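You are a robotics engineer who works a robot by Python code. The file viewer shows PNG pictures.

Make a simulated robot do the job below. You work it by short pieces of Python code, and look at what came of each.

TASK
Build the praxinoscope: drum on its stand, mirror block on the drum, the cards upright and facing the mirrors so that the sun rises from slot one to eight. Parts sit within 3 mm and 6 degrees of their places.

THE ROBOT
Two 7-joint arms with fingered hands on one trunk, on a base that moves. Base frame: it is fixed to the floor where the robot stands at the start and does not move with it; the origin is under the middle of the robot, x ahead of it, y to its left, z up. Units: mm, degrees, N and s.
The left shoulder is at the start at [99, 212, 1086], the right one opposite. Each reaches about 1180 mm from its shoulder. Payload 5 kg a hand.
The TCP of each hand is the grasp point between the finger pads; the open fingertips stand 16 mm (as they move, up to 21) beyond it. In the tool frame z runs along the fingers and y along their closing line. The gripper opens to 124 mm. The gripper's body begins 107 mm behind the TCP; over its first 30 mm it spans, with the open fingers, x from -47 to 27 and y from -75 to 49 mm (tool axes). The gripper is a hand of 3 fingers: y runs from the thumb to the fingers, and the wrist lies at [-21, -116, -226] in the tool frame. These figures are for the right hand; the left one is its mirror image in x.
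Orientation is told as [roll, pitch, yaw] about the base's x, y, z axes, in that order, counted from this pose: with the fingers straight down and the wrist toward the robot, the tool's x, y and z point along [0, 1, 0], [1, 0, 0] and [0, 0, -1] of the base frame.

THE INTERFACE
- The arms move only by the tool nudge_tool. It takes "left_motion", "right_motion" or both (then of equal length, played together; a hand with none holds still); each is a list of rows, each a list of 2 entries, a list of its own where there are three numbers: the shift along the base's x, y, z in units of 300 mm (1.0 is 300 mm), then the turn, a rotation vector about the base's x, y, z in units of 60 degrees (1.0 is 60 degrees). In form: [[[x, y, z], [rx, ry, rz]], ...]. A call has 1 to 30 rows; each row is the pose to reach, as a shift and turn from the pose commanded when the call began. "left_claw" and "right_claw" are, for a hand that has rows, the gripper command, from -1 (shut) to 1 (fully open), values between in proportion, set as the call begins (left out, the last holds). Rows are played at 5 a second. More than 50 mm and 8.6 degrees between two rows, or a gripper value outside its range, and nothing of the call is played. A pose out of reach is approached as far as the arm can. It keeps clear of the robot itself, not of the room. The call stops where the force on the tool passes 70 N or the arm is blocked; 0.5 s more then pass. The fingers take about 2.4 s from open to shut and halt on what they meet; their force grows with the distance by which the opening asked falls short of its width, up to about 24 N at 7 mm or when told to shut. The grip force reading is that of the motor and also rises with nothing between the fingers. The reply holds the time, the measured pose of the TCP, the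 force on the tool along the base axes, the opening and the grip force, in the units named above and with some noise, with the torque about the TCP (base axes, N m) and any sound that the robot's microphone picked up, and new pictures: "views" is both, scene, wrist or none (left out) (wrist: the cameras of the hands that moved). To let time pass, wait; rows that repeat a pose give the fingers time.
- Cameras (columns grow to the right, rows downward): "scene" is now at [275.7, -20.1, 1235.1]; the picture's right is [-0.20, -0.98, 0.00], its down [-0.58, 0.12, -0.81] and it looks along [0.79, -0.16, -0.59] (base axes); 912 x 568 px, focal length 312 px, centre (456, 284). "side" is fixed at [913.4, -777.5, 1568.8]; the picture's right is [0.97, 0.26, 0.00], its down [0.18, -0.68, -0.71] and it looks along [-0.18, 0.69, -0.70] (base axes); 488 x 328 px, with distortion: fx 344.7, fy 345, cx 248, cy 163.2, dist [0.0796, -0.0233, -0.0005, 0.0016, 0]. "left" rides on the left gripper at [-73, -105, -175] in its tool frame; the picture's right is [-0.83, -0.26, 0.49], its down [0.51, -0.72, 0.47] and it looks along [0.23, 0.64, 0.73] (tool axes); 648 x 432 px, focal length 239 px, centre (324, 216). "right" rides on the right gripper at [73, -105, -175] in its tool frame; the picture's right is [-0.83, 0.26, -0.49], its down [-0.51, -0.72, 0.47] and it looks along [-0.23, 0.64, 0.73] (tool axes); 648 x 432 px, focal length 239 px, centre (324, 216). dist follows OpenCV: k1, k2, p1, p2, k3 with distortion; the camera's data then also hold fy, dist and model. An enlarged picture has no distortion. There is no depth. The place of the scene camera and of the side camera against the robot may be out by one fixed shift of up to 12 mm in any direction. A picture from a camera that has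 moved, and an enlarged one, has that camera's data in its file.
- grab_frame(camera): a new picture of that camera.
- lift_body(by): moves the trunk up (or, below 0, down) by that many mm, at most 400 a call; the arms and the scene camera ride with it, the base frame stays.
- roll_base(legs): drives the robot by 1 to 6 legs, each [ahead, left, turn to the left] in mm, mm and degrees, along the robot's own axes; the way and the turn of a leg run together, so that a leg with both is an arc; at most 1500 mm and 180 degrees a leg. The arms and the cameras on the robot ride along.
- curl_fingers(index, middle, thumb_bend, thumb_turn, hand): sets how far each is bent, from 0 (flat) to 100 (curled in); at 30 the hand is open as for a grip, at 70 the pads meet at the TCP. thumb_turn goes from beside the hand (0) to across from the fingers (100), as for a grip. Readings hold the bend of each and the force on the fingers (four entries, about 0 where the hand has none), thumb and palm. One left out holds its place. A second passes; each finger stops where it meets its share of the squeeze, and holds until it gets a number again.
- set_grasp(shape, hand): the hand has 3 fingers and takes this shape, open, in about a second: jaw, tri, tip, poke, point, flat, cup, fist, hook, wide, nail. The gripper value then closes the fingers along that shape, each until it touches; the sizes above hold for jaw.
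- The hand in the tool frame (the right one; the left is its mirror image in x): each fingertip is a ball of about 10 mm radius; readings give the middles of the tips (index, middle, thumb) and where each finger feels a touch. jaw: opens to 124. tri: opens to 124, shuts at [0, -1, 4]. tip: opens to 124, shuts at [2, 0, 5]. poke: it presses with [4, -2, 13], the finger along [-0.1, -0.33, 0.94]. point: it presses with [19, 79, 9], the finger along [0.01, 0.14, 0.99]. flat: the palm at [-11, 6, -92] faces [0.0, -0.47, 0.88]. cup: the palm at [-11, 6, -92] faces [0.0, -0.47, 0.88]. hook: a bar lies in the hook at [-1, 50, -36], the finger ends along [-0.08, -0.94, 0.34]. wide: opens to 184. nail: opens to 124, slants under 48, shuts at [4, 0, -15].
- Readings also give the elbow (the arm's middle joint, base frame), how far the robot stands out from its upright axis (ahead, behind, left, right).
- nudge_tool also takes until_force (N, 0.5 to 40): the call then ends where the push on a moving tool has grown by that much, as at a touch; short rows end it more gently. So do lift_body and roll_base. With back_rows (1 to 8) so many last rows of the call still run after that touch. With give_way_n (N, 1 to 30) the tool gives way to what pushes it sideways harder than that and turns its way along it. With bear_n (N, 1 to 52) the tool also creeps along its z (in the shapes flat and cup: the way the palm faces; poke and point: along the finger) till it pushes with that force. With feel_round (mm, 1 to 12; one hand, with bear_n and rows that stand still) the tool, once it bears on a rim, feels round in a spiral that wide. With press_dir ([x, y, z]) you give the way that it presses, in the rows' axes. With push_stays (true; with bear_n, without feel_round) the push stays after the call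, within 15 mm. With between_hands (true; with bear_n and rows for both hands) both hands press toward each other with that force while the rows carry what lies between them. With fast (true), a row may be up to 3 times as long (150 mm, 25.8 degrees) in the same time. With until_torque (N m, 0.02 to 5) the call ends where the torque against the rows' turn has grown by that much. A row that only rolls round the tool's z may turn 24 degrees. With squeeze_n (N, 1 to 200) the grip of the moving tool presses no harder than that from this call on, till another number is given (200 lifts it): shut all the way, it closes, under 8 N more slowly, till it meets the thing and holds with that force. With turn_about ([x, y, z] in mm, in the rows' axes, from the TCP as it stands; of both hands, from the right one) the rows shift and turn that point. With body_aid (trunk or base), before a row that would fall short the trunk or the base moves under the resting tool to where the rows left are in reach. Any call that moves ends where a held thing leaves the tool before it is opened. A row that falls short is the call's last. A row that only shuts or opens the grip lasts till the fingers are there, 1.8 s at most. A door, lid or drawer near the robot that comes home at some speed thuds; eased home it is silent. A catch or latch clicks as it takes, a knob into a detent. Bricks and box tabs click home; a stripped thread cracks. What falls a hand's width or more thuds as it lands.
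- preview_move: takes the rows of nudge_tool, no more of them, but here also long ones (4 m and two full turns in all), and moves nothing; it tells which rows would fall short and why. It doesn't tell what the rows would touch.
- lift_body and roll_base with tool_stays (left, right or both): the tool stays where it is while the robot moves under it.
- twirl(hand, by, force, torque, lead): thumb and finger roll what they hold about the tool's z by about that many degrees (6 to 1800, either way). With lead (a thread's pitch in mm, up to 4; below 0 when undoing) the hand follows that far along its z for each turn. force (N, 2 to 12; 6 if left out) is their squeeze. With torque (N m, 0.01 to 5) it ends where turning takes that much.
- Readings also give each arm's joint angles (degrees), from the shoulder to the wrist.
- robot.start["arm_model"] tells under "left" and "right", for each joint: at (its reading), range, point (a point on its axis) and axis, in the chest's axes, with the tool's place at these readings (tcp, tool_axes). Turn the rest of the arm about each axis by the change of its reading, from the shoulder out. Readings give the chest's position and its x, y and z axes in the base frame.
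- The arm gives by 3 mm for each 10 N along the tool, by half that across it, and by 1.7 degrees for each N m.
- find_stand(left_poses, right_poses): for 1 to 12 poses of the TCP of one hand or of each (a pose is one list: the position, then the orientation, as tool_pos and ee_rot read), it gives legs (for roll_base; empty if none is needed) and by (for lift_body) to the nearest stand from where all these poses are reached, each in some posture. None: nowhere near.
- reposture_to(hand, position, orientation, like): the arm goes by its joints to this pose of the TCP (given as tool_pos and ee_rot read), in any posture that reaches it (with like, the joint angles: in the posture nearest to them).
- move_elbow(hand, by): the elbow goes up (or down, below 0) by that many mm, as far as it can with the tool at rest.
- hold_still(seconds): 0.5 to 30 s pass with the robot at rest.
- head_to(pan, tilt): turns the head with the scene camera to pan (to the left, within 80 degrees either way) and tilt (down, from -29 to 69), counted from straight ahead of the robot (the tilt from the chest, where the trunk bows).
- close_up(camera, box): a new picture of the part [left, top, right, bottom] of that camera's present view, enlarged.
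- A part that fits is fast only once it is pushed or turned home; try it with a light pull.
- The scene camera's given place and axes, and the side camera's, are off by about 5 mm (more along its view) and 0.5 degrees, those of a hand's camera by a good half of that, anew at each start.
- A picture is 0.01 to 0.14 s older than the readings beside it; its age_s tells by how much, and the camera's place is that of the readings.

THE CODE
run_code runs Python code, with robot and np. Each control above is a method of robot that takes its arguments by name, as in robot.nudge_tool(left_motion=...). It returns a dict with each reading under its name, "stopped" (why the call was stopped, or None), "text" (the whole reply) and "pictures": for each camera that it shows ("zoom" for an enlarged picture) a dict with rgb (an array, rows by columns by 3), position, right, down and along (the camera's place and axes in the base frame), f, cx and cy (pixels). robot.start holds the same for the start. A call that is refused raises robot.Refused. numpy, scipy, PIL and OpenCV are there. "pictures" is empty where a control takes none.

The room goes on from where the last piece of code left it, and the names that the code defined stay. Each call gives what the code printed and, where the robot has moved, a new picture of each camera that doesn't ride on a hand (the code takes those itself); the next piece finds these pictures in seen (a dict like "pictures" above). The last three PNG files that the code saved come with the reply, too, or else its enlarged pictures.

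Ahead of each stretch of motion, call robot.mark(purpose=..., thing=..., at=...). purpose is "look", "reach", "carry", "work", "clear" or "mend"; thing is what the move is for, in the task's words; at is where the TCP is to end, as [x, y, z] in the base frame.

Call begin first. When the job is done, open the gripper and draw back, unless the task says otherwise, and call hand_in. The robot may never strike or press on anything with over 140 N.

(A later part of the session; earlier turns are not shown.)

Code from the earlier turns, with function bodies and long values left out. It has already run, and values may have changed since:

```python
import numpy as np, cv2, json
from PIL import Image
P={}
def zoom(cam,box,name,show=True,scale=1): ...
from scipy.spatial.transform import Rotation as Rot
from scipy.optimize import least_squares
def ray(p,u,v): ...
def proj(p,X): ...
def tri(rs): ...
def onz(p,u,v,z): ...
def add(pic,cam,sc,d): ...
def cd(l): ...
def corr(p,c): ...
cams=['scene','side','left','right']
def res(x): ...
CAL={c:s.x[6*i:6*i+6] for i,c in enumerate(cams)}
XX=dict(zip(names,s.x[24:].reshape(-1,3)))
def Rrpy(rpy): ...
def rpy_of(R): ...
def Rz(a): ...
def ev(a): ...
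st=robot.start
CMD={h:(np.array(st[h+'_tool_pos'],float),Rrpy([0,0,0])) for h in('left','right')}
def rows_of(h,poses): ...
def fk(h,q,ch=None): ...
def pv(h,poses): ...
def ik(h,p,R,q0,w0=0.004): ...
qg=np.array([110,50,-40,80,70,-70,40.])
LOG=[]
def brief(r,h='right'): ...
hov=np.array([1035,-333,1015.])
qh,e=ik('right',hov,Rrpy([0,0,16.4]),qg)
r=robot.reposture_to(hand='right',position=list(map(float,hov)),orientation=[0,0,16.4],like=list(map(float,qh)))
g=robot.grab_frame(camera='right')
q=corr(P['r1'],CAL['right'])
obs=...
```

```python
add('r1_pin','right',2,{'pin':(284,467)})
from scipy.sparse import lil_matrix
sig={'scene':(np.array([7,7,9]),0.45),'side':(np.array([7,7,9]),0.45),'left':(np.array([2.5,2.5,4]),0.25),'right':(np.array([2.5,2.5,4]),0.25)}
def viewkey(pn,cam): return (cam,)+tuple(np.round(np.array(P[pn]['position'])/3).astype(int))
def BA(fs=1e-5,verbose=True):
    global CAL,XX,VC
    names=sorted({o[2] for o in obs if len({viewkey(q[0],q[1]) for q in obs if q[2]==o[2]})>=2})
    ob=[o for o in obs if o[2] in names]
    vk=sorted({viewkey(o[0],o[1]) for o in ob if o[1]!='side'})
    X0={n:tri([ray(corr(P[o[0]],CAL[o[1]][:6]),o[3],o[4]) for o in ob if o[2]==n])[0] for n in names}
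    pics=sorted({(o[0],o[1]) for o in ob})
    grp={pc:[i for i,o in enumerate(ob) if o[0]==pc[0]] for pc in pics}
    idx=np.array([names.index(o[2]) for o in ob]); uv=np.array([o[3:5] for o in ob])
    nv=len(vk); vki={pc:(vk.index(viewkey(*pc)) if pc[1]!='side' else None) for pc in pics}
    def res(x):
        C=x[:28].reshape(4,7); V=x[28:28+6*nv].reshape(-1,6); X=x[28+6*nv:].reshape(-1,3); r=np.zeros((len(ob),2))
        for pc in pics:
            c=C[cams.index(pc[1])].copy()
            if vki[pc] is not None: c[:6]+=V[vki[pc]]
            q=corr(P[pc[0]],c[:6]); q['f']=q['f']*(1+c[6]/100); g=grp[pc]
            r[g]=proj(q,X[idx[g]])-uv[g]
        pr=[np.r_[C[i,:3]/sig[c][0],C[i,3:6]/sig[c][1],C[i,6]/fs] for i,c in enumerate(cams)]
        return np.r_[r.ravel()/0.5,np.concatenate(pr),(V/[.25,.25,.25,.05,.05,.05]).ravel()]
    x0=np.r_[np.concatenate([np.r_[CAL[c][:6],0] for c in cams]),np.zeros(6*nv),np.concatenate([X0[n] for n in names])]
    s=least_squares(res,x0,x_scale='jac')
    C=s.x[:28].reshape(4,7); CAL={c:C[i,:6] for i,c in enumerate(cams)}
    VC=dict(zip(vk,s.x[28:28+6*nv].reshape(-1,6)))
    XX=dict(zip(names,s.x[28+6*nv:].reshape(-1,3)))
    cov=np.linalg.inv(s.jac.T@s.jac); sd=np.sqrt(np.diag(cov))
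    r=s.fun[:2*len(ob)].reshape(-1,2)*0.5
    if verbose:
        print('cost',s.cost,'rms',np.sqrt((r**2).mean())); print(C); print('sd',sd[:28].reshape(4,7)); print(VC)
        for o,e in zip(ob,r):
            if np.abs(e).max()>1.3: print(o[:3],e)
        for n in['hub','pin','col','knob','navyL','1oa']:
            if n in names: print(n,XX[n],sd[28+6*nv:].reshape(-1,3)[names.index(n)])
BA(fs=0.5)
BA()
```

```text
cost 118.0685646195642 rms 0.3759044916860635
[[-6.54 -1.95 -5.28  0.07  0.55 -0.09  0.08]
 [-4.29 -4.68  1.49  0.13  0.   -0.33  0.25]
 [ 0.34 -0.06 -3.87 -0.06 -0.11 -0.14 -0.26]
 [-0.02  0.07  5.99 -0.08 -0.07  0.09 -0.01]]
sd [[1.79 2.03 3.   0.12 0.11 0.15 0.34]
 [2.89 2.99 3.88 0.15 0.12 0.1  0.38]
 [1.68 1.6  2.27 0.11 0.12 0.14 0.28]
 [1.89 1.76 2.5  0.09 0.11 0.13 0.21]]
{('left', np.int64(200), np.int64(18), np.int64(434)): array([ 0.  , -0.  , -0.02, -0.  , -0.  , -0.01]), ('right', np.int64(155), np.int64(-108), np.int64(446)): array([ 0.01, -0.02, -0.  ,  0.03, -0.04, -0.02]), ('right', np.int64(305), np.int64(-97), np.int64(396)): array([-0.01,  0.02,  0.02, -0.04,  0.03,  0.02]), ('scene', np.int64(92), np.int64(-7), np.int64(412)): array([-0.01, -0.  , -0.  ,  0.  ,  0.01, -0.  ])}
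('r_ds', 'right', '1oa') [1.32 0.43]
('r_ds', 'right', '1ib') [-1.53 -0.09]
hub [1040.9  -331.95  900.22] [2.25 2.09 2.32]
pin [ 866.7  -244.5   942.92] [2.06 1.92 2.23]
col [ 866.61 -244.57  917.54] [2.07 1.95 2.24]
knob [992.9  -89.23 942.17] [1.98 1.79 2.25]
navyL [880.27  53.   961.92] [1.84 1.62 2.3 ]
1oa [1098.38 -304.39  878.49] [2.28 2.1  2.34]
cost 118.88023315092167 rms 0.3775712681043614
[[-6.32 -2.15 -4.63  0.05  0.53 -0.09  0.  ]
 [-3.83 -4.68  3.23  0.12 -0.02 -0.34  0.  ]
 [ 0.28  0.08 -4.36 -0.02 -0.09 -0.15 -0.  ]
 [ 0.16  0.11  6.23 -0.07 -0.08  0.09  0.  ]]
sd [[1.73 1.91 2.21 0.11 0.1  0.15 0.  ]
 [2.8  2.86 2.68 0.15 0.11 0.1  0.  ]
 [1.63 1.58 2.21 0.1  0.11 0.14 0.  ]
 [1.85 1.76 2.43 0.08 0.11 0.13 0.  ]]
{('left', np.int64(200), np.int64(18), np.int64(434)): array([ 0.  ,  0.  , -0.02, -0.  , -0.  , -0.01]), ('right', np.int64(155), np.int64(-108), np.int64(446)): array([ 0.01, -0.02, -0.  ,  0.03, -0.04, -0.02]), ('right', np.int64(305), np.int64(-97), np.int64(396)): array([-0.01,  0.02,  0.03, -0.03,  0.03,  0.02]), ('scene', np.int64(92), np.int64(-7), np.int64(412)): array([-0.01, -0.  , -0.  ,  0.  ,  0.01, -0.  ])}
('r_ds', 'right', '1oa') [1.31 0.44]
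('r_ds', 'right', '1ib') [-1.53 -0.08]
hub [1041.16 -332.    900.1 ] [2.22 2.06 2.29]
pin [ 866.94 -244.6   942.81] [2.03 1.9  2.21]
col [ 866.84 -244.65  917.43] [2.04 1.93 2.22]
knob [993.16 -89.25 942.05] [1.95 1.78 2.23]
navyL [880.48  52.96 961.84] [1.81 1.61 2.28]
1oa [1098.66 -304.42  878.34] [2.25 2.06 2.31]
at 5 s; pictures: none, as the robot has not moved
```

```python
def pose_of(r,h='right'): return np.array(r[h+'_tool_pos'],float),Rrpy(r[h+'_ee_rot'])
def tips_w(r,h='right'):
    p,R=pose_of(r,h); return p+np.array(r[h+'_fingertips'])@R.T
FULL={'scene':(912,568),'side':(488,328),'left':(648,432),'right':(648,432)}
def base_px(cam,X):
    g=robot.grab_frame(camera=cam)['pictures'][cam]; q=corr(g,CAL[cam]); uv=proj(q,X)
    if cam=='side':
        xy=(uv-[q['cx'],q['cy']])/q['f']; r2=(xy**2).sum(-1,keepdims=True); uv=xy*(1+.0796*r2-.0233*r2**2)*q['f']+[q['cx'],q['cy']]
    return uv,q
def zoom_at(cam,X,half_mm,name):
    uv,q=base_px(cam,X); W,H=FULL[cam]
    hh=max(half_mm*q['f']/((np.asarray(X)-q['position'])@q['along']),H/12); hw=hh*W/H
    u=np.clip(uv[0],hw,W-hw); v=np.clip(uv[1],hh,H-hh)
    p=zoom(cam,[round(u-hw),round(v-hh),round(u+hw),round(v+hh)],name,show=False); p['cam']=cam
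    return p
def Q(name,cam=None): return corr(P[name],CAL[cam or P[name]['cam']])
def draw(name,segs=(),balls=(),pts=(),W=1296,cam=None,out=None,gamma=1.0):
    q=Q(name,cam); im=P[name]['rgb']; sc=W/im.shape[1]
    im=cv2.resize(im,None,fx=sc,fy=sc,interpolation=cv2.INTER_CUBIC)
    if gamma!=1: im=(255*(im/255.)**gamma).astype(np.uint8)
    I=lambda uv:tuple(int(round((a*sc-.5)*16)) for a in uv)
    for s in segs:
        col=s[2] if len(s)>2 else (0,255,0)
        cv2.line(im,I(proj(q,s[0])),I(proj(q,s[1])),col,1,cv2.LINE_AA,4)
    for c,rad in balls:
        d=c-q['position']; D=np.linalg.norm(d); d/=D; a=np.cross(d,[0,0,1.]); a/=np.linalg.norm(a); b=np.cross(d,a)
        t=np.linspace(0,2*np.pi,41); C=c+rad*(np.outer(np.cos(t),a)+np.outer(np.sin(t),b))
        for i in range(40): cv2.line(im,I(proj(q,C[i])),I(proj(q,C[i+1])),(255,255,0),1,cv2.LINE_AA,4)
    for p_ in pts: cv2.circle(im,I(proj(q,p_)),40,(255,0,255),1,cv2.LINE_AA,4)
    if out is not False: Image.fromarray(im).save((out or name)+'.png')
    return im
T=tips_w(r if 'right_tool_pos' in r else LOG[-1]) if isinstance(r,dict) else tips_w(LOG[-1])
B=[(t,10) for t in T]
zoom_at('side',T.mean(0)*0.5+T[2]*0.5-[0,0,0]+(T[0]-T[2])*0.16,75,'t_side'); draw('t_side',balls=B,gamma=0.7)
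zoom_at('scene',T.mean(0),50,'t_scene'); draw('t_scene',balls=B,gamma=0.7)
zoom_at('right',(T[0]+T[2])/2,90,'t_right'); draw('t_right',balls=B,gamma=0.7)
```

```text
at 5 s; pictures: t_side.png, t_scene.png, t_right.png
```

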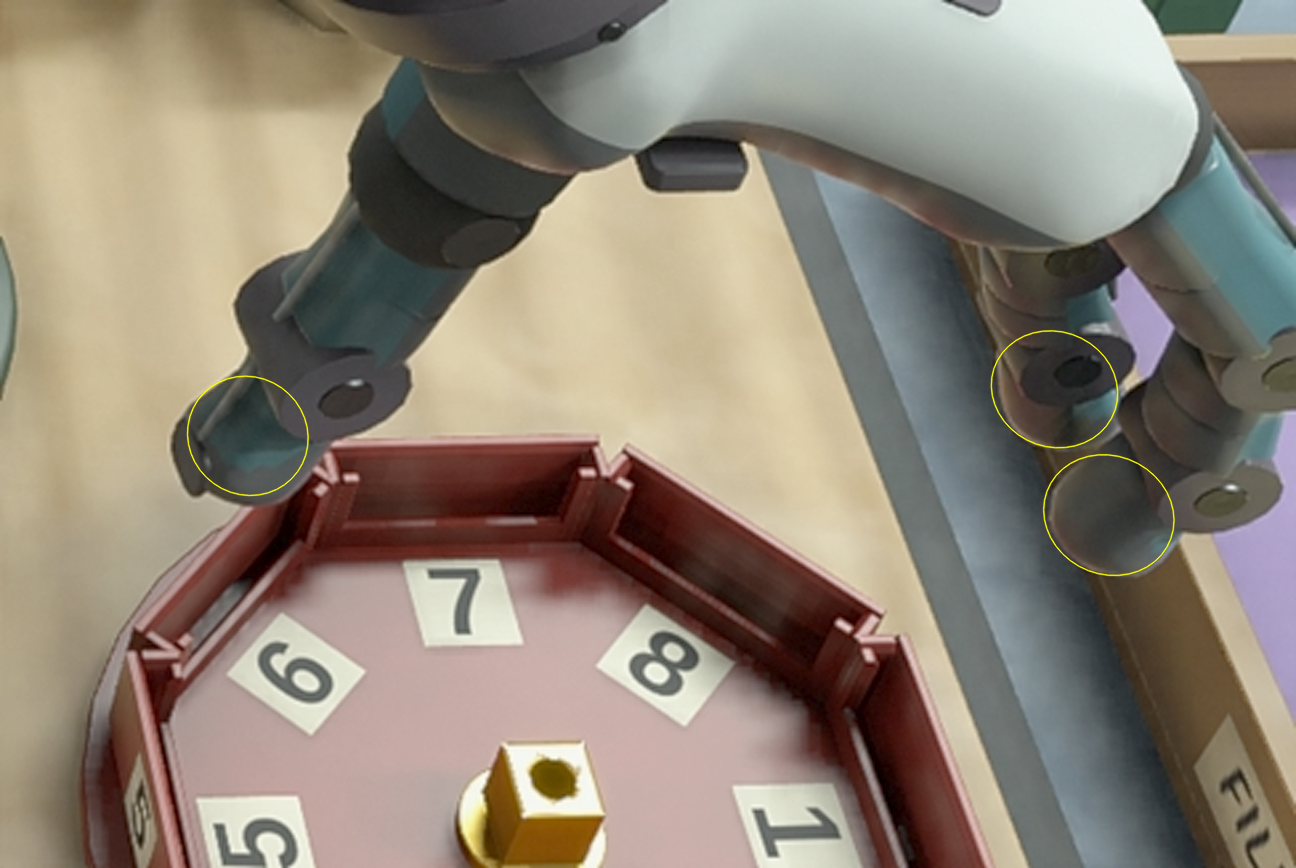

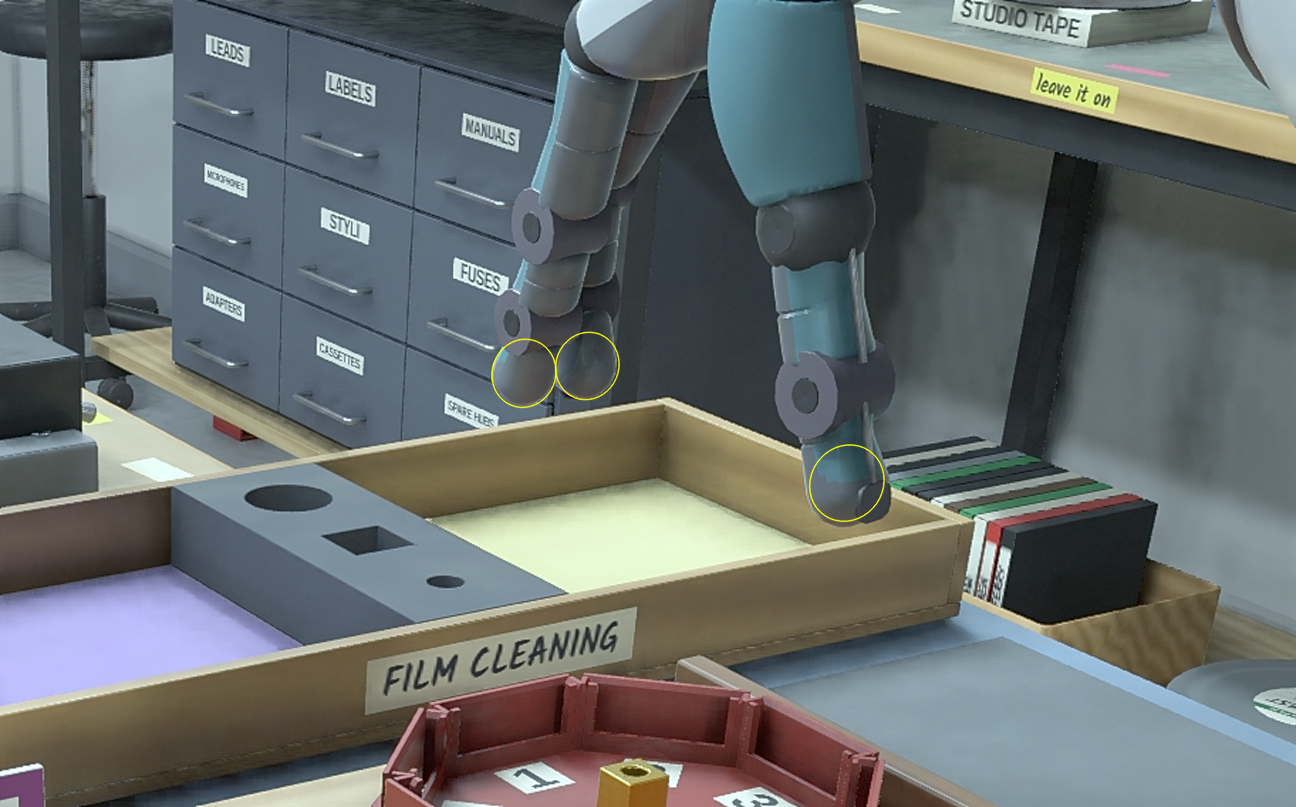

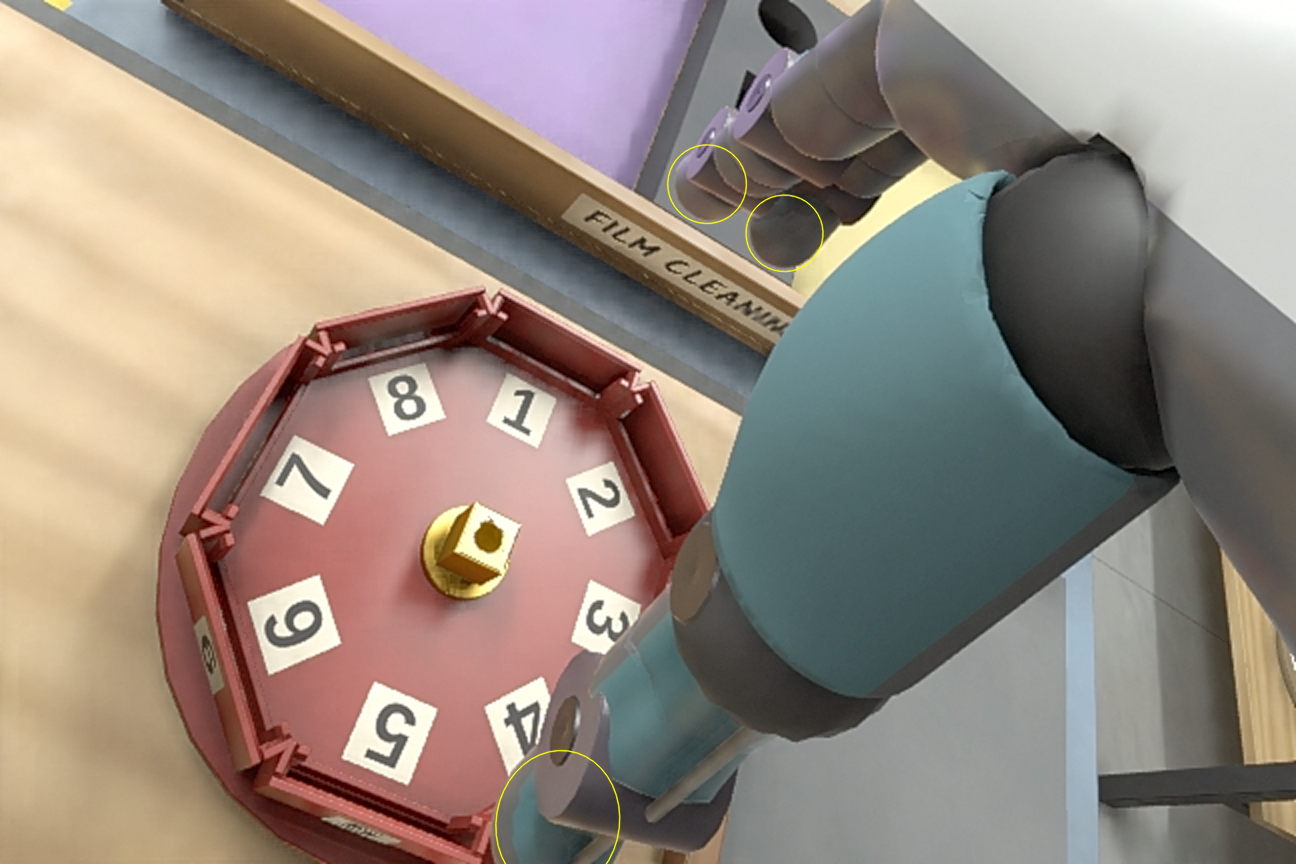

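```python
for n,c in [('r1_drum','right'),('r1_slot','right'),('r1_block','right'),('r1_pin','right'),('l_drum','left'),('s_drum','side'),('r_ds','right'),('ds0','scene'),('cards0','scene'),('r_cards','right'),('l_cards','left'),('s_cards','side'),('s_mirror','side'),('s_stand','side'),('l_stand','left')]: P[n]['cam']=c
# drum frame from labels
lab=[n for n in XX if n[0].isdigit()]
def labpt(n,ri,ro,hw):
    a=-(int(n[0])-1)*45; return (ro if n[1]=='o' else ri)*ev(a)+(hw if n[2]=='a' else -hw)*ev(a+90)
def f(x): return np.concatenate([x[:3]+Rz(x[3])@labpt(n,*x[4:])-XX[n] for n in lab])
s=least_squares(f,[1041,-332,878,16.4,43.5,63.5,10]); print(s.x,np.abs(s.fun).max()); DC=s.x[:3].copy(); DY=s.x[3]; LAB=s.x[4:].copy()
def T2(*a):
    rs=[]
    for n,u,v in a:
        sc=(1296/P[n]['rgb'].shape[1]) if n.startswith('t_') else (1 if P[n]['cam']=='scene' else 2)
        rs.append(ray(Q(n),u/sc,v/sc))
    return tri(rs)
def dl(X,k=1): return Rz(-DY+(k-1)*45)@(X-DC)
for nm,k,a in [('hub c',1,[('r1_drum',701,326),('t_side',583,741),('l_drum',489,418)]),('hub c',1,[('r1_drum',762,355),('t_side',604,817),('l_drum',552,361)]),('hub c',1,[('r1_drum',738,421),('l_drum',638,366)]),('hub c',1,[('r1_drum',671,390),('t_side',500,742),('l_drum',577,426)]),
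 ('wall8 top outer b',8,[('r1_slot',914,98),('t_side',885,612)]),('wall8 top outer a',8,[('r1_slot',265,244),('t_side',628,445)]),
 ('wall1 top outer a',1,[('r1_slot',978,110),('t_side',907,636),('l_drum',78,445)]),
 ('wall7 top outer b',7,[('r1_slot',203,289),('t_side',598,436),('l_drum',122,650)]),
 ]:
    X,e=T2(*a); print(nm,dl(X,k),e)
ztop=DC[2]+24
def bp(n,u,v,z,k): return dl(onz(Q(n),u/2,v/2,z),k)
for nm,u,v in [('wall outer',265,244),('wall inner',270,265),('wall outer',914,98),('wall inner',917,115),('guide a',277,280),('guide a',299,275),('guide a',301,351),('guide a',324,347),('guide b',899,135),('guide b',921,130),('guide b',925,197),('guide b',944,190),('lip a',330,329),('lip a',368,321),('lip a',378,343),('lip a',339,353),('lip b',880,198),('lip b',911,190),('lip b',919,209),('lip b',890,216)]:
    print(nm,bp('r1_slot',u,v,ztop,8))
for n in['m%d'%i for i in range(1,9)]: print(n,XX.get(n))
```

```text
[1041.38 -332.37  878.21   16.83   42.92   63.11   10.04] 0.8159333900127876
hub c [ 7.75  8.11 21.68] [0.1, 0.0, 0.0]
hub c [ 7.8  -7.76 21.21] [0.3, 0.1, 0.2]
hub c [-7.71 -7.81 21.58] [0.1, 0.1]
hub c [-8.18  8.47 21.81] [0.4, 0.2, 0.3]
wall8 top outer b [ 77.13 -28.65  23.06] [0.3, 0.3]
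wall8 top outer a [77.5  28.45 22.69] [0.1, 0.1]
wall1 top outer a [77.01 28.6  23.56] [0.3, 0.3, 0.3]
wall7 top outer b [ 77.02 -28.79  23.04] [0.1, 0.1, 0.2]
wall outer [77.1  28.86 24.  ]
wall inner [75.33 29.02 24.  ]
wall outer [ 77.07 -28.36  24.  ]
wall inner [ 75.49 -28.02  24.  ]
guide a [74.01 28.88 24.  ]
guide a [74.   27.15 24.  ]
guide a [67.95 28.9  24.  ]
guide a [67.83 27.13 24.  ]
guide b [ 74.08 -25.69  24.  ]
guide b [ 74.07 -27.84  24.  ]
guide b [ 68.08 -25.81  24.  ]
guide b [ 68.29 -27.75  24.  ]
lip a [69.13 26.24 24.  ]
lip a [69.03 23.23 24.  ]
lip a [67.1  23.06 24.  ]
lip a [67.07 26.18 24.  ]
lip b [ 68.95 -21.79  24.  ]
lip b [ 68.99 -24.81  24.  ]
lip b [ 67.17 -24.85  24.  ]
lip b [ 67.18 -22.05  24.  ]
m1 [970.83 -57.99 920.28]
m2 [1000.07  -51.1   920.03]
m3 [1025.18  -67.1   920.11]
m4 [1031.96  -95.62  919.31]
m5 [1015.77 -121.36  920.12]
m6 [ 986.78 -128.14  920.29]
m7 [ 962.   -110.52  918.25]
m8 [955.41 -81.13 918.24]
at 5 s; pictures: none, as the robot has not moved
```

```python
from scipy.spatial.transform import Slerp
def claw(w): return float(np.clip(w/62-1,-1,1))
def path(h,wps,vmax=38,wmax=7.5,blend=25,nmin=2,rot_span=(0,1),acc=14):
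    """wps: list of positions; last item orientation. Corners are rounded; speed eases in and out."""
    p0,Rc=CMD[h]; *ps,Rg=wps; ps=[p0]+[np.asarray(p,float) for p in ps]
    pts=[ps[0]]
    bl=blend if np.ndim(blend) else [blend]*len(ps)
    for i in range(1,len(ps)-1):
        a,b,c=ps[i-1:i+2]; la,lc=np.linalg.norm(b-a),np.linalg.norm(c-b)
        ra=min(bl[i-1],la*(1 if i==1 else .5)); rc=min(bl[i-1],lc*(1 if i==len(ps)-2 else .5))
        A=b+(a-b)/la*ra; C=b+(c-b)/lc*rc
        for t in np.linspace(0,1,15): pts.append((1-t)**2*A+2*t*(1-t)*b+t*t*C)
    pts.append(ps[-1]); pts=np.array(pts)
    sl=np.r_[0,np.cumsum(np.linalg.norm(np.diff(pts,axis=0),axis=1))]; L=sl[-1]
    rv=Rot.from_matrix(Rg@Rc.T).as_rotvec(); ang=np.degrees(np.linalg.norm(rv))
    for n in range(nmin,31):
        k=np.arange(n); nr=max(1,vmax/acc); v=np.minimum(1,np.minimum((k+.7)/nr,(n-k-.3)/nr)); u=np.cumsum(v)/v.sum()
        ur=np.clip((u-rot_span[0])/(rot_span[1]-rot_span[0]),0,1)
        if np.diff(np.r_[0,u]).max()*L<=vmax and np.diff(np.r_[0,ur]).max()*ang<=wmax: break
    else: raise ValueError('too long')
    return [(np.array([np.interp(a*L,sl,pts[:,j]) for j in range(3)]),Rot.from_rotvec(rv*b).as_matrix()@Rc) for a,b in zip(u,ur)]
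LAST={}
def play(poses,h='right',w=None,other=None,quiet=False,**kw):
    a={h+'_motion':rows_of(h,poses)}
    if w is not None: a[h+'_claw']=claw(w)
    if other: a['left_motion']=rows_of('left',other)
    r=robot.nudge_tool(**a,**kw); LAST['r']=r
    if r['stopped'] or 'bear_n' in kw or 'give_way_n' in kw: CMD[h]=pose_of(r,h)
    else: CMD[h]=(np.array(poses[-1][0],float),poses[-1][1])
    if other: CMD['left']=other[-1]
    if quiet: LOG.append(r)
    else: brief(r,h)
    return r
def mark(p,t,at): robot.mark(purpose=p,thing=t,at=[round(float(a),1) for a in at])
Rg=Rrpy([0,0,DY])
HUB=np.array([DC[0],DC[1],DC[2]+13.5])
G=HUB-Rg@np.array([-3.5,-0.5,7.5])
mark('reach','drum',G)
r=play(path('right',[G+[0,0,60],G+[0,0,24],Rg],vmax=16,nmin=9,acc=6),w=36)
T=tips_w(r); B=[(t,10) for t in T]
zoom_at('side',HUB+[0,0,15],50,'t_side'); draw('t_side',balls=B,gamma=0.7,pts=[XX['hub']])
zoom_at('right',HUB+[0,0,15],50,'t_right'); draw('t_right',balls=B,gamma=0.7,pts=[XX['hub']])
print([dl(t) for t in T])
```

```text
t 7.6 stop None pos [1041.8, -328.4, 924.2] rot [0.0, 0.1, 16.9] F [0.1, 0.4, 0.6] T [0.0, -0.01, 0.03] w 35.0 g 0.0
  tips [[8.5, 27.3, 4.6], [-14.8, 26.9, 5.3], [0.4, -29.5, 3.8]] ff [0.1, 0.0, 0.0, 0.0, 0.0, 0.0] q [115.8, 32.6, -53.7, 52.3, 65.9, -71.0, -4.2] chest [82.9, 0.7, 1096.0]
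[array([28.83, 12.21, 41.34]), array([ 28.46, -11.09,  40.64]), array([-27.96,   4.04,  42.24])]
at 8 s; pictures: scene, side, t_side.png, t_right.png
```

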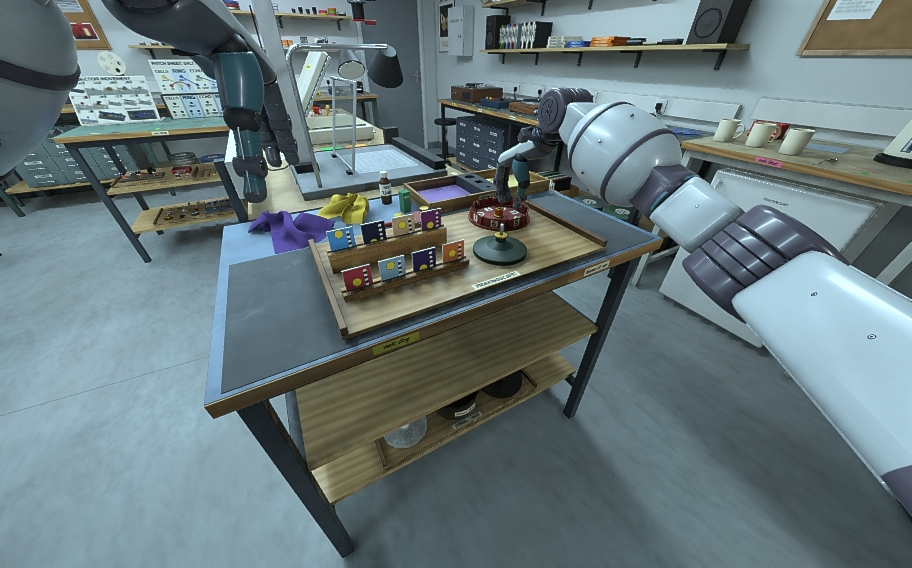

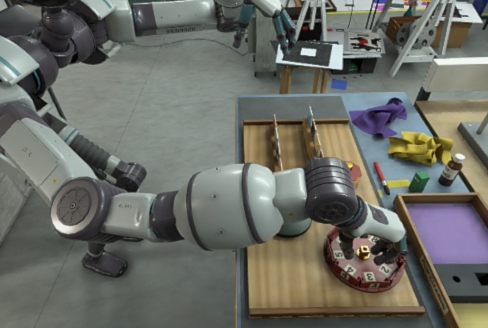

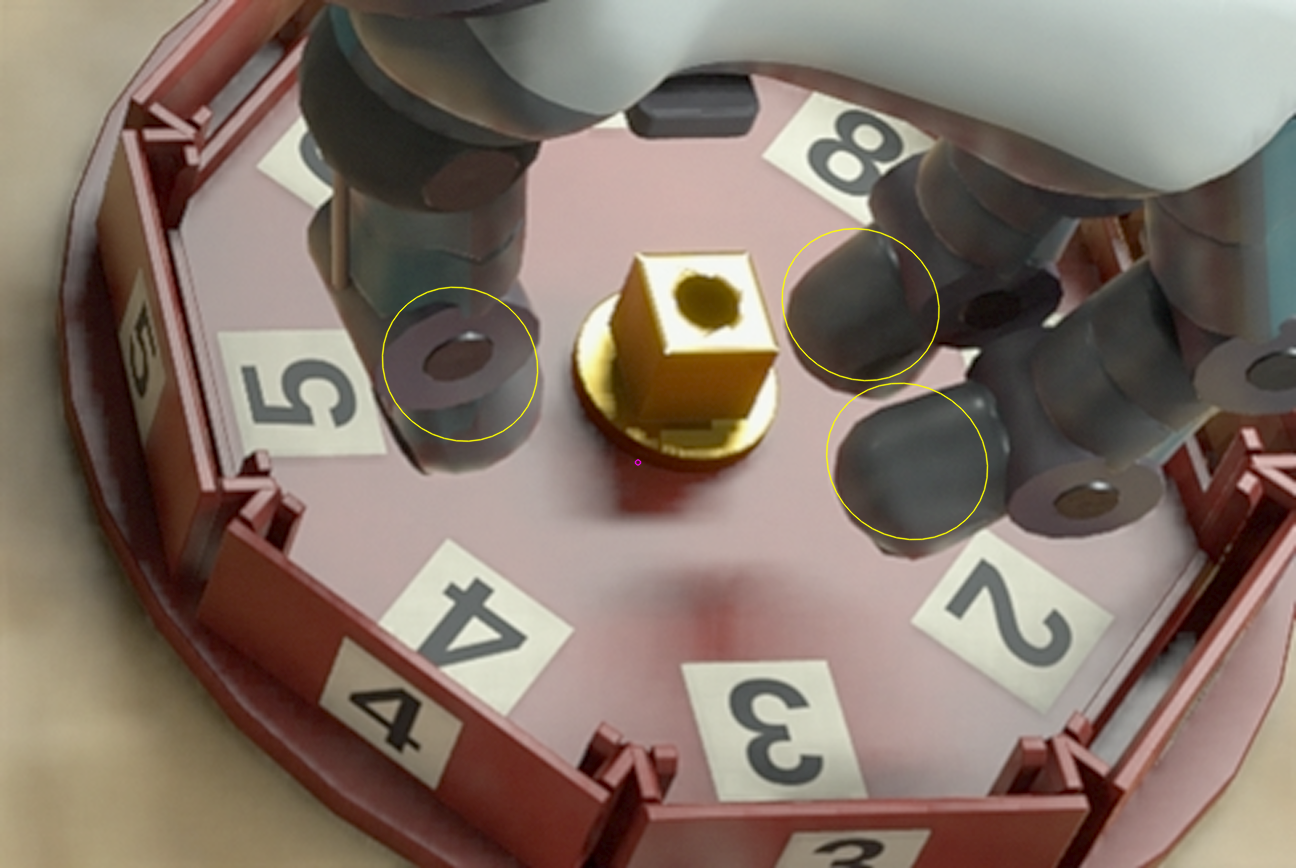

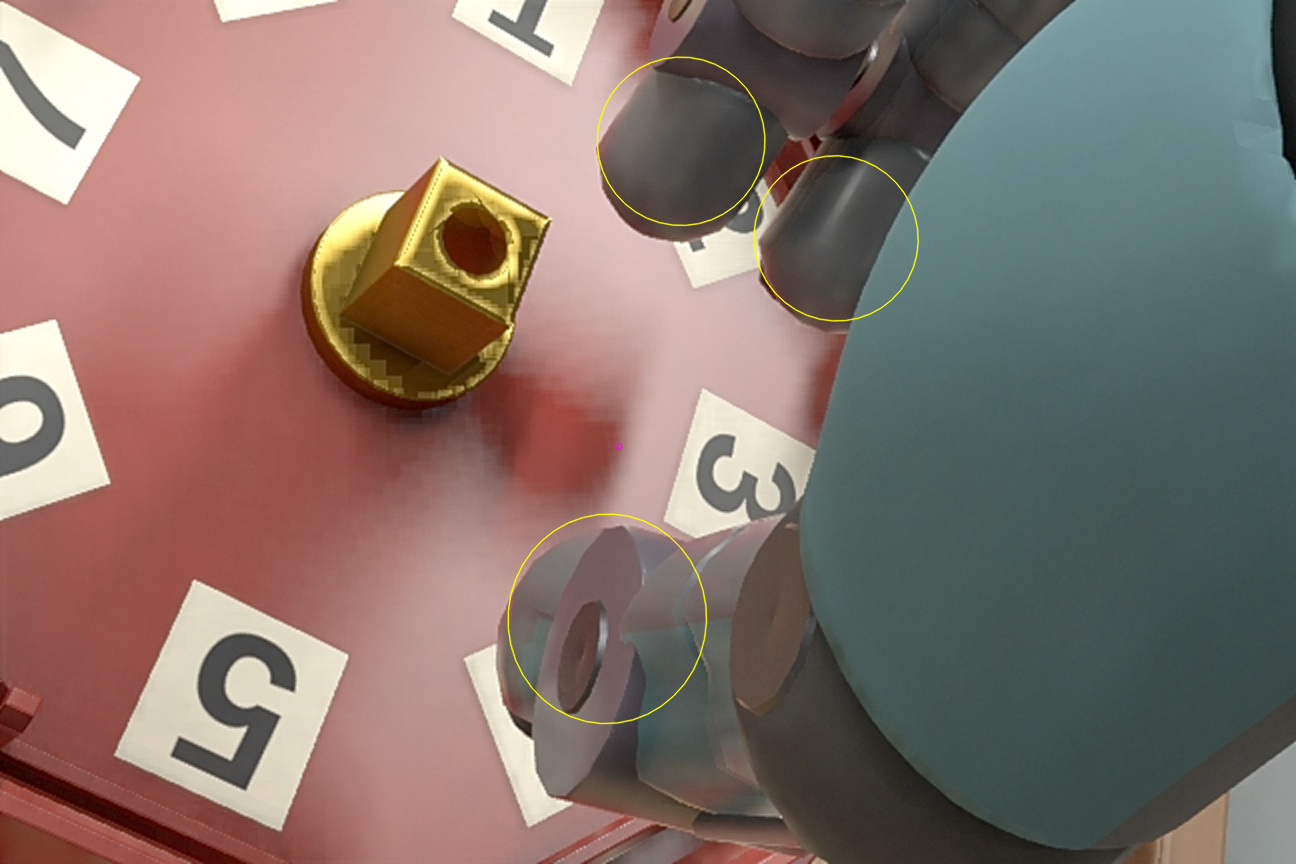

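```python
print(LAST['r']['text'])
X,e=T2(('t_side',707,302),('t_right',475,238)); print(X,e,dl(X))
from scipy.ndimage import map_coordinates, gaussian_filter
def edge_pts(name,segs,rng_px=6,step=5,chan=None,minstr=4,sigma=1.0):
    """segs: (A,B,polarity) ; polarity +1: brighter on the left-hand normal side in picture given by inside point. returns list of (seg idx,t,u,v)"""
    q=Q(name); im=P[name]['rgb'].astype(float); H,W=im.shape[:2]; out=[]
    key=('g',chan if chan is None else tuple(chan),sigma)
    if key not in P[name]: P[name][key]=gaussian_filter(im@np.array(chan or (0.1,0.6,0.3)),sigma)
    g=P[name][key]
    for i,(A,B_,In) in enumerate(segs):
        if (A-q['position'])@q['along']<20: continue
        a,b,c=proj(q,A),proj(q,B_),proj(q,In); L=np.linalg.norm(b-a)
        if L<6: continue
        t=(b-a)/L; n=np.array([-t[1],t[0]]); n*=np.sign((c-a)@n)
        m=int(np.clip(L/step,3,14))
        for s_ in np.linspace(.12,.88,m):
            c0=a+(b-a)*s_; ds=np.arange(-rng_px,rng_px+.01,.25); pts=c0+np.outer(ds,n)
            if pts.min()<2 or pts[:,0].max()>W-2 or pts[:,1].max()>H-2: continue
            pr=sum(map_coordinates(g,[pts[:,1]-.5+k*t[1],pts[:,0]-.5+k*t[0]],order=1) for k in(-1,0,1))/3
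            gr=np.convolve(np.gradient(pr,ds),np.ones(5)/5,'same'); j=int(np.argmax(gr))
            if gr[j]<minstr or j<3 or j>len(ds)-4: continue
            w_=np.clip(gr[max(0,j-6):j+7]-gr[j]*.6,0,None); d0=(w_*ds[max(0,j-6):j+7]).sum()/w_.sum()
            out.append((i,*(c0+n*d0)))
    return out
def line_res(q,segs,E):
    if not len(E): return np.zeros(0)
    E=np.array(E); S=np.array([[s[0],s[1]] for s in segs])[E[:,0].astype(int)]
    a,b=proj(q,S[:,0]),proj(q,S[:,1]); t=b-a; t/=np.linalg.norm(t,axis=1,keepdims=True); d=E[:,1:]-a
    return d[:,0]*t[:,1]-d[:,1]*t[:,0]
def Rx_(x): return Rot.from_euler('xyz',x,degrees=True).as_matrix()
def drum_lab(x,ks=range(1,9),lab=None):
    R=Rx_(x[3:6]); S=[]; lab=LAB if lab is None else lab
    for k in ks:
        c=[x[:3]+R@labpt(f'{k}{s}',*lab) for s in('oa','ob','ib','ia')]; m=np.mean(c,0)
        S+=[(c[i],c[(i+1)%4],m) for i in range(4)]
    return S
def drum_wire(x):
    R=Rx_(x[3:6]); W=lambda k,r_,l,z:x[:3]+R@(r_*ev(-(k-1)*45)+l*ev(90-(k-1)*45)+[0,0,z]); S=[s[:2] for s in drum_lab(x)]
    for k in range(1,9):
        S+=[(W(k,77.1,-28.7,23),W(k,77.1,28.7,23),(0,255,255))]
        if k%2: S+=[(W(k,8,-8,21.6),W(k,8,8,21.6),(255,0,255))]
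    return S
def fit(model,x0,pics,free,rngs=(10,5,3),chan=None,minstr=4,verbose=True,prior=None):
    x=np.array(x0,float); free=list(free)
    for rg in rngs:
        E={n:edge_pts(n,model(x,n),rng_px=rg,chan=chan,minstr=minstr) for n in pics}; Qs={n:Q(n) for n in pics}
        def f(y):
            z=x.copy(); z[free]=y
            r=[line_res(Qs[n],model(z,n),E[n]) for n in pics]
            if prior is not None: r.append((y-np.array(x0)[free])/np.array(prior)*0.5)
            return np.concatenate(r)
        s=least_squares(f,x[free],loss='cauchy',f_scale=0.6); x[free]=s.x
    if verbose:
        rr={n:line_res(Qs[n],model(x,n),E[n]) for n in pics}
        print('fit',x,{n:(len(v),round(float(np.median(np.abs(v))),2) if len(v) else None) for n,v in rr.items()})
    return x
D=np.r_[X[:2],DC[2],0,0,DY]
for cam in('side','right'): zoom_at(cam,D[:3]+[0,0,5],75,'d_'+cam)
dm=lambda x,n:drum_lab(x)
fit(dm,D,['d_side'],[0,1,5],rngs=(12,6,3)); fit(dm,D,['d_right'],[0,1,5],rngs=(14,6,3))
D=fit(dm,D,['d_side','d_right'],range(6),rngs=(14,6,3))
draw('d_side',drum_wire(D)); draw('d_right',drum_wire(D))
p=zoom('scene',[320,190,560,305],'chk',show=False); p['cam']='scene'
draw('chk',pts=[XX[n] for n in XX if n[0] not in '12345678'])
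```

```text
clock: 7.6
left_tool_pos: [705.0, 126.8, 1125.8]
left_ee_rot: [-0.1, 0.0, 0.0]
left_wrist_force: [0.0, -0.1, 1.4]
left_torque: [-0.04, 0.0, -0.03]
left_gripper_width: 123.5
left_grip_force: 0.1
left_shape: jaw
left_bend: [30.0, 30.0, 30.0, 97.0]
left_finger forces: [0.0, 0.0, 0.1, 0.0, 0.0, 0.1]
left_fingertips: [[-9.0, 71.0, 3.7], [16.7, 69.9, 5.7], [-0.4, -72.0, 2.4]]
left_joint angles: [119.9, 36.3, -45.4, 114.1, 62.7, -115.3, 57.9]
left_elbow: [497.6, 473.9, 1063.5]
right_tool_pos: [1041.8, -328.4, 924.2]
right_ee_rot: [0.0, 0.1, 16.9]
right_wrist_force: [0.1, 0.4, 0.6]
right_torque: [0.0, -0.01, 0.03]
right_gripper_width: 35.0
right_grip_force: 0.0
right_shape: jaw
right_bend: [58.0, 59.0, 59.0, 100.0]
right_finger forces: [0.1, 0.0, 0.0, 0.0, 0.0, 0.0]
right_fingertips: [[8.5, 27.3, 4.6], [-14.8, 26.9, 5.3], [0.4, -29.5, 3.8]]
right_joint angles: [115.8, 32.6, -53.7, 52.3, 65.9, -71.0, -4.2]
right_elbow: [516.3, -445.4, 1031.6]
right joints allow a turn about the tool's z of: [100.0, -30.0]
trunk travel left (down, up): [-275.0, 288.0]
robot x, y, heading: [0.1, -0.9, -0.1]
stands out: [1121.0, 297.0, 567.0, 536.0]
chest position: [82.9, 0.7, 1096.0]
chest axes: [[0.8065, 0.0, -0.5912], [0.0, 1.0, 0.0], [0.5912, 0.0, 0.8065]]
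head pan, tilt: [-11.6, 36.2]
[1049.62 -302.82  898.44] [0.2, 0.2] [16.44 25.89 20.23]
fit [1049.59 -303.45  878.21    0.      0.     16.71] {'d_side': (168, 0.2)}
fit [1048.05 -303.    878.21    0.      0.     16.68] {'d_right': (279, 0.38)}
fit [1047.62 -303.03  879.1    -0.07    0.05   16.65] {'d_side': (76, 0.31), 'd_right': (277, 0.09)}
at 8 s; pictures: d_side.png, d_right.png, chk.png
```

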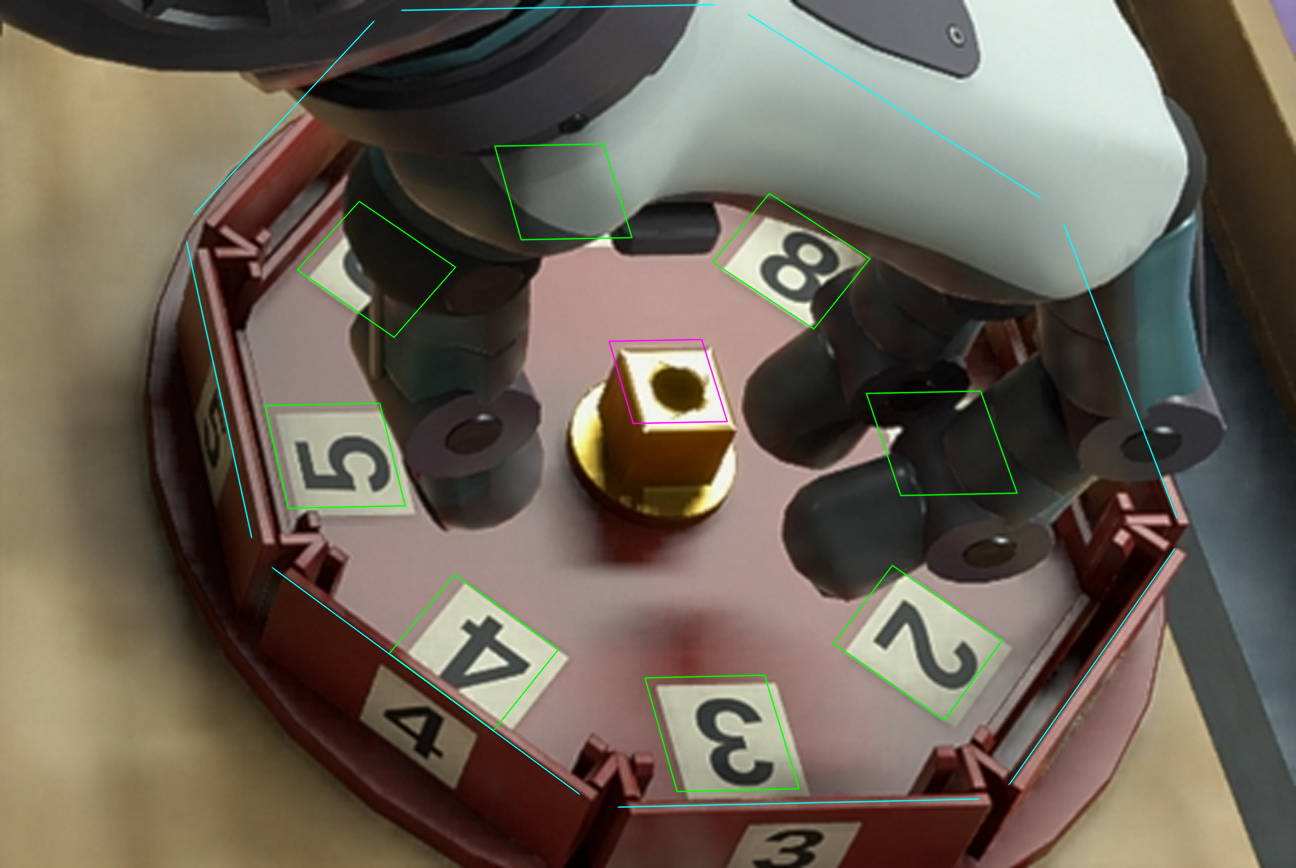

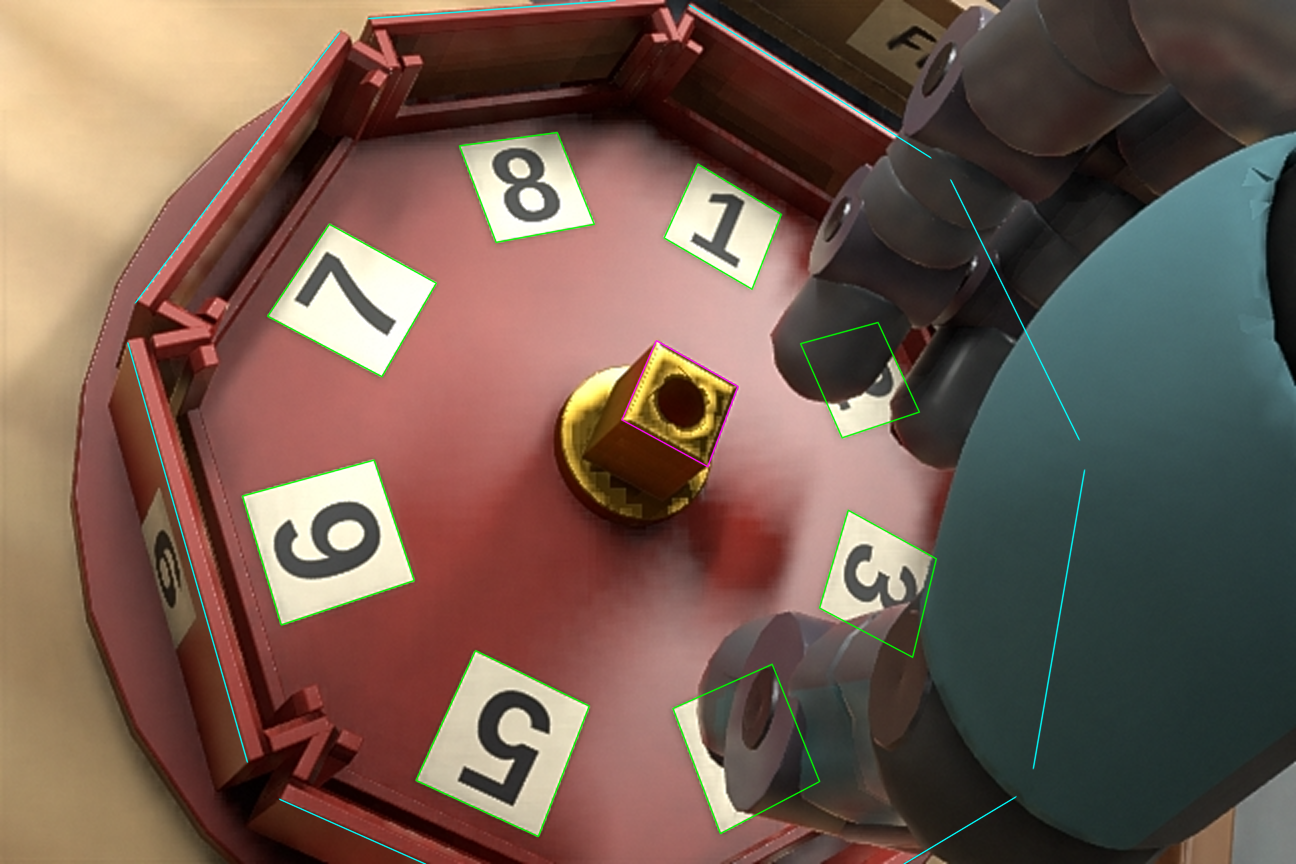

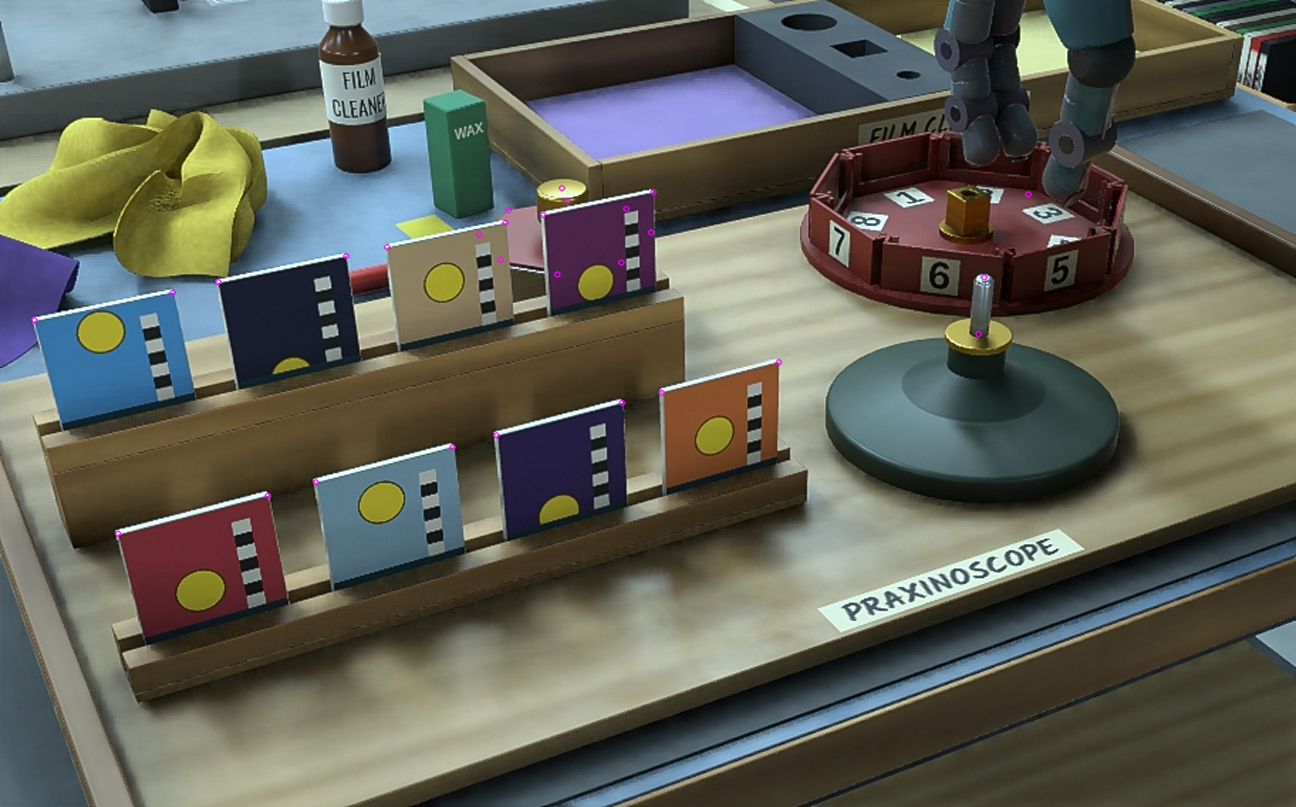

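```python
# nominal camera-in-tool transform from the earlier pictures
p_,R_=pose_of(LOG[0]); g=P['r1']; M=np.stack([g['right'],g['down'],g['along']],1)
print('cam in tool',R_.T@(g['position']-p_),'\n',(R_.T@M).round(4))
p_,R_=pose_of(st); g=st['pictures']['right']; M=np.stack([g['right'],g['down'],g['along']],1)
CT=R_.T@(g['position']-p_); CM=R_.T@M
print('cam in tool',CT,'\n',CM.round(4))
def tool_from_pic(g):
    M=np.stack([g['right'],g['down'],g['along']],1); u,s_,vt=np.linalg.svd(M@CM.T); R=u@vt
    return g['position']-R@CT,R
for n in['r1','r1_drum','t_right','d_right']:
    a,b=tool_from_pic(P[n]); print(n,a,rpy_of(b))
for i in range(3):
    a,b=tool_from_pic(robot.grab_frame(camera='right')['pictures']['right']); print(a,rpy_of(b))
print(CMD['right'][0])
Ds=fit(dm,np.r_[1049.6,-303.4,878.2,0,0,16.7],['d_side'],[0,1,2,5],rngs=(4,3))
Dr=fit(dm,D,['d_right'],range(6),rngs=(4,3))
for n in['r1_drum','s_drum','l_drum','r_ds']:
    fit(dm,np.r_[DC,0,0,DY],[n],[0,1,2,5],rngs=(4,3))
```

```text
cam in tool [  74.17 -104.2  -174.77] 
 [[-0.83 -0.51 -0.23]
 [ 0.26 -0.72  0.64]
 [-0.49  0.47  0.73]]
cam in tool [  73.19 -104.97 -172.87] 
 [[-0.83 -0.51 -0.24]
 [ 0.26 -0.72  0.64]
 [-0.49  0.47  0.73]]
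r1 [1035.08 -331.21 1015.83] [-0.08  0.27 16.6 ]
r1_drum [1035.08 -331.21 1015.83] [-0.08  0.27 16.6 ]
t_right [1039.3  -327.47  925.61] [ 0.18  0.27 16.92]
d_right [1039.3  -327.47  925.61] [ 0.18  0.27 16.92]
[1039.3  -327.47  925.61] [ 0.18  0.27 16.92]
[1039.3  -327.47  925.61] [ 0.18  0.27 16.92]
[1039.3  -327.47  925.61] [ 0.18  0.27 16.92]
[1040.85 -328.87  923.21]
fit [1049.96 -302.29  876.45    0.      0.     16.71] {'d_side': (166, 0.13)}
fit [1047.56 -303.02  879.21   -0.01    0.08   16.66] {'d_right': (278, 0.08)}
fit [1041.35 -332.23  878.2     0.      0.     16.88] {'r1_drum': (245, 0.07)}
fit [1041.41 -332.04  877.78    0.      0.     16.79] {'s_drum': (191, 0.08)}
fit [1040.64 -331.83  878.87    0.      0.     16.89] {'l_drum': (259, 0.2)}
fit [1040.79 -333.06  878.75    0.      0.     16.84] {'r_ds': (146, 0.08)}
at 8 s; pictures: none, as the robot has not moved
```

```python
r=robot.hold_still(seconds=0.5); brief(r)
CT=np.array([73,-105,-175.])
g=robot.grab_frame(camera='right'); print(g['text'],g['taken'])
a,b=tool_from_pic(g['pictures']['right']); print(a,rpy_of(b))
ch=(np.array(r['chest position']),np.array(r['chest axes']).T)
a,b,_=fk('right',r['right_joint angles'],ch); print('fk',a,rpy_of(b))
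for cam in('side','right'): zoom_at(cam,D[:3]+[0,0,5],75,'d_'+cam)
Ds=fit(dm,np.r_[1049.6,-303.4,878.2,0,0,16.7],['d_side'],[0,1,5],rngs=(4,3))
Dr=fit(dm,D,['d_right'],range(6),rngs=(8,4,3))
T=tips_w(r); B=[(t,10) for t in T]
zoom_at('scene',T.mean(0),50,'t_scene'); draw('t_scene',drum_wire(Ds),balls=B,gamma=0.7)
draw('d_side',drum_wire(Ds),balls=B,gamma=0.7)
```

```text
t 8.1 stop None pos [1041.8, -328.3, 924.2] rot [0.0, 0.1, 16.9] F [0.0, 0.8, 0.0] T [0.0, 0.03, -0.03] w 36.7 g 0.0
  tips [[8.4, 28.1, 5.5], [-14.8, 26.9, 5.3], [0.1, -29.5, 3.3]] ff [0.0, 0.1, 0.1, 0.0, 0.1, 0.0] q [115.8, 32.6, -53.7, 52.4, 65.9, -71.0, -4.2] chest [82.9, 0.7, 1095.9]
taken 
[1039.26 -327.26  923.48] [ 0.19  0.27 16.93]
fk [1040.98 -328.28  922.84] [-0.02  0.11 16.86]
fit [1049.59 -303.4   878.2     0.      0.     16.71] {'d_side': (174, 0.2)}
fit [1047.54 -303.11  879.21   -0.01    0.07   16.66] {'d_right': (275, 0.09)}
at 8 s; pictures: scene, side, t_scene.png, d_side.png
```

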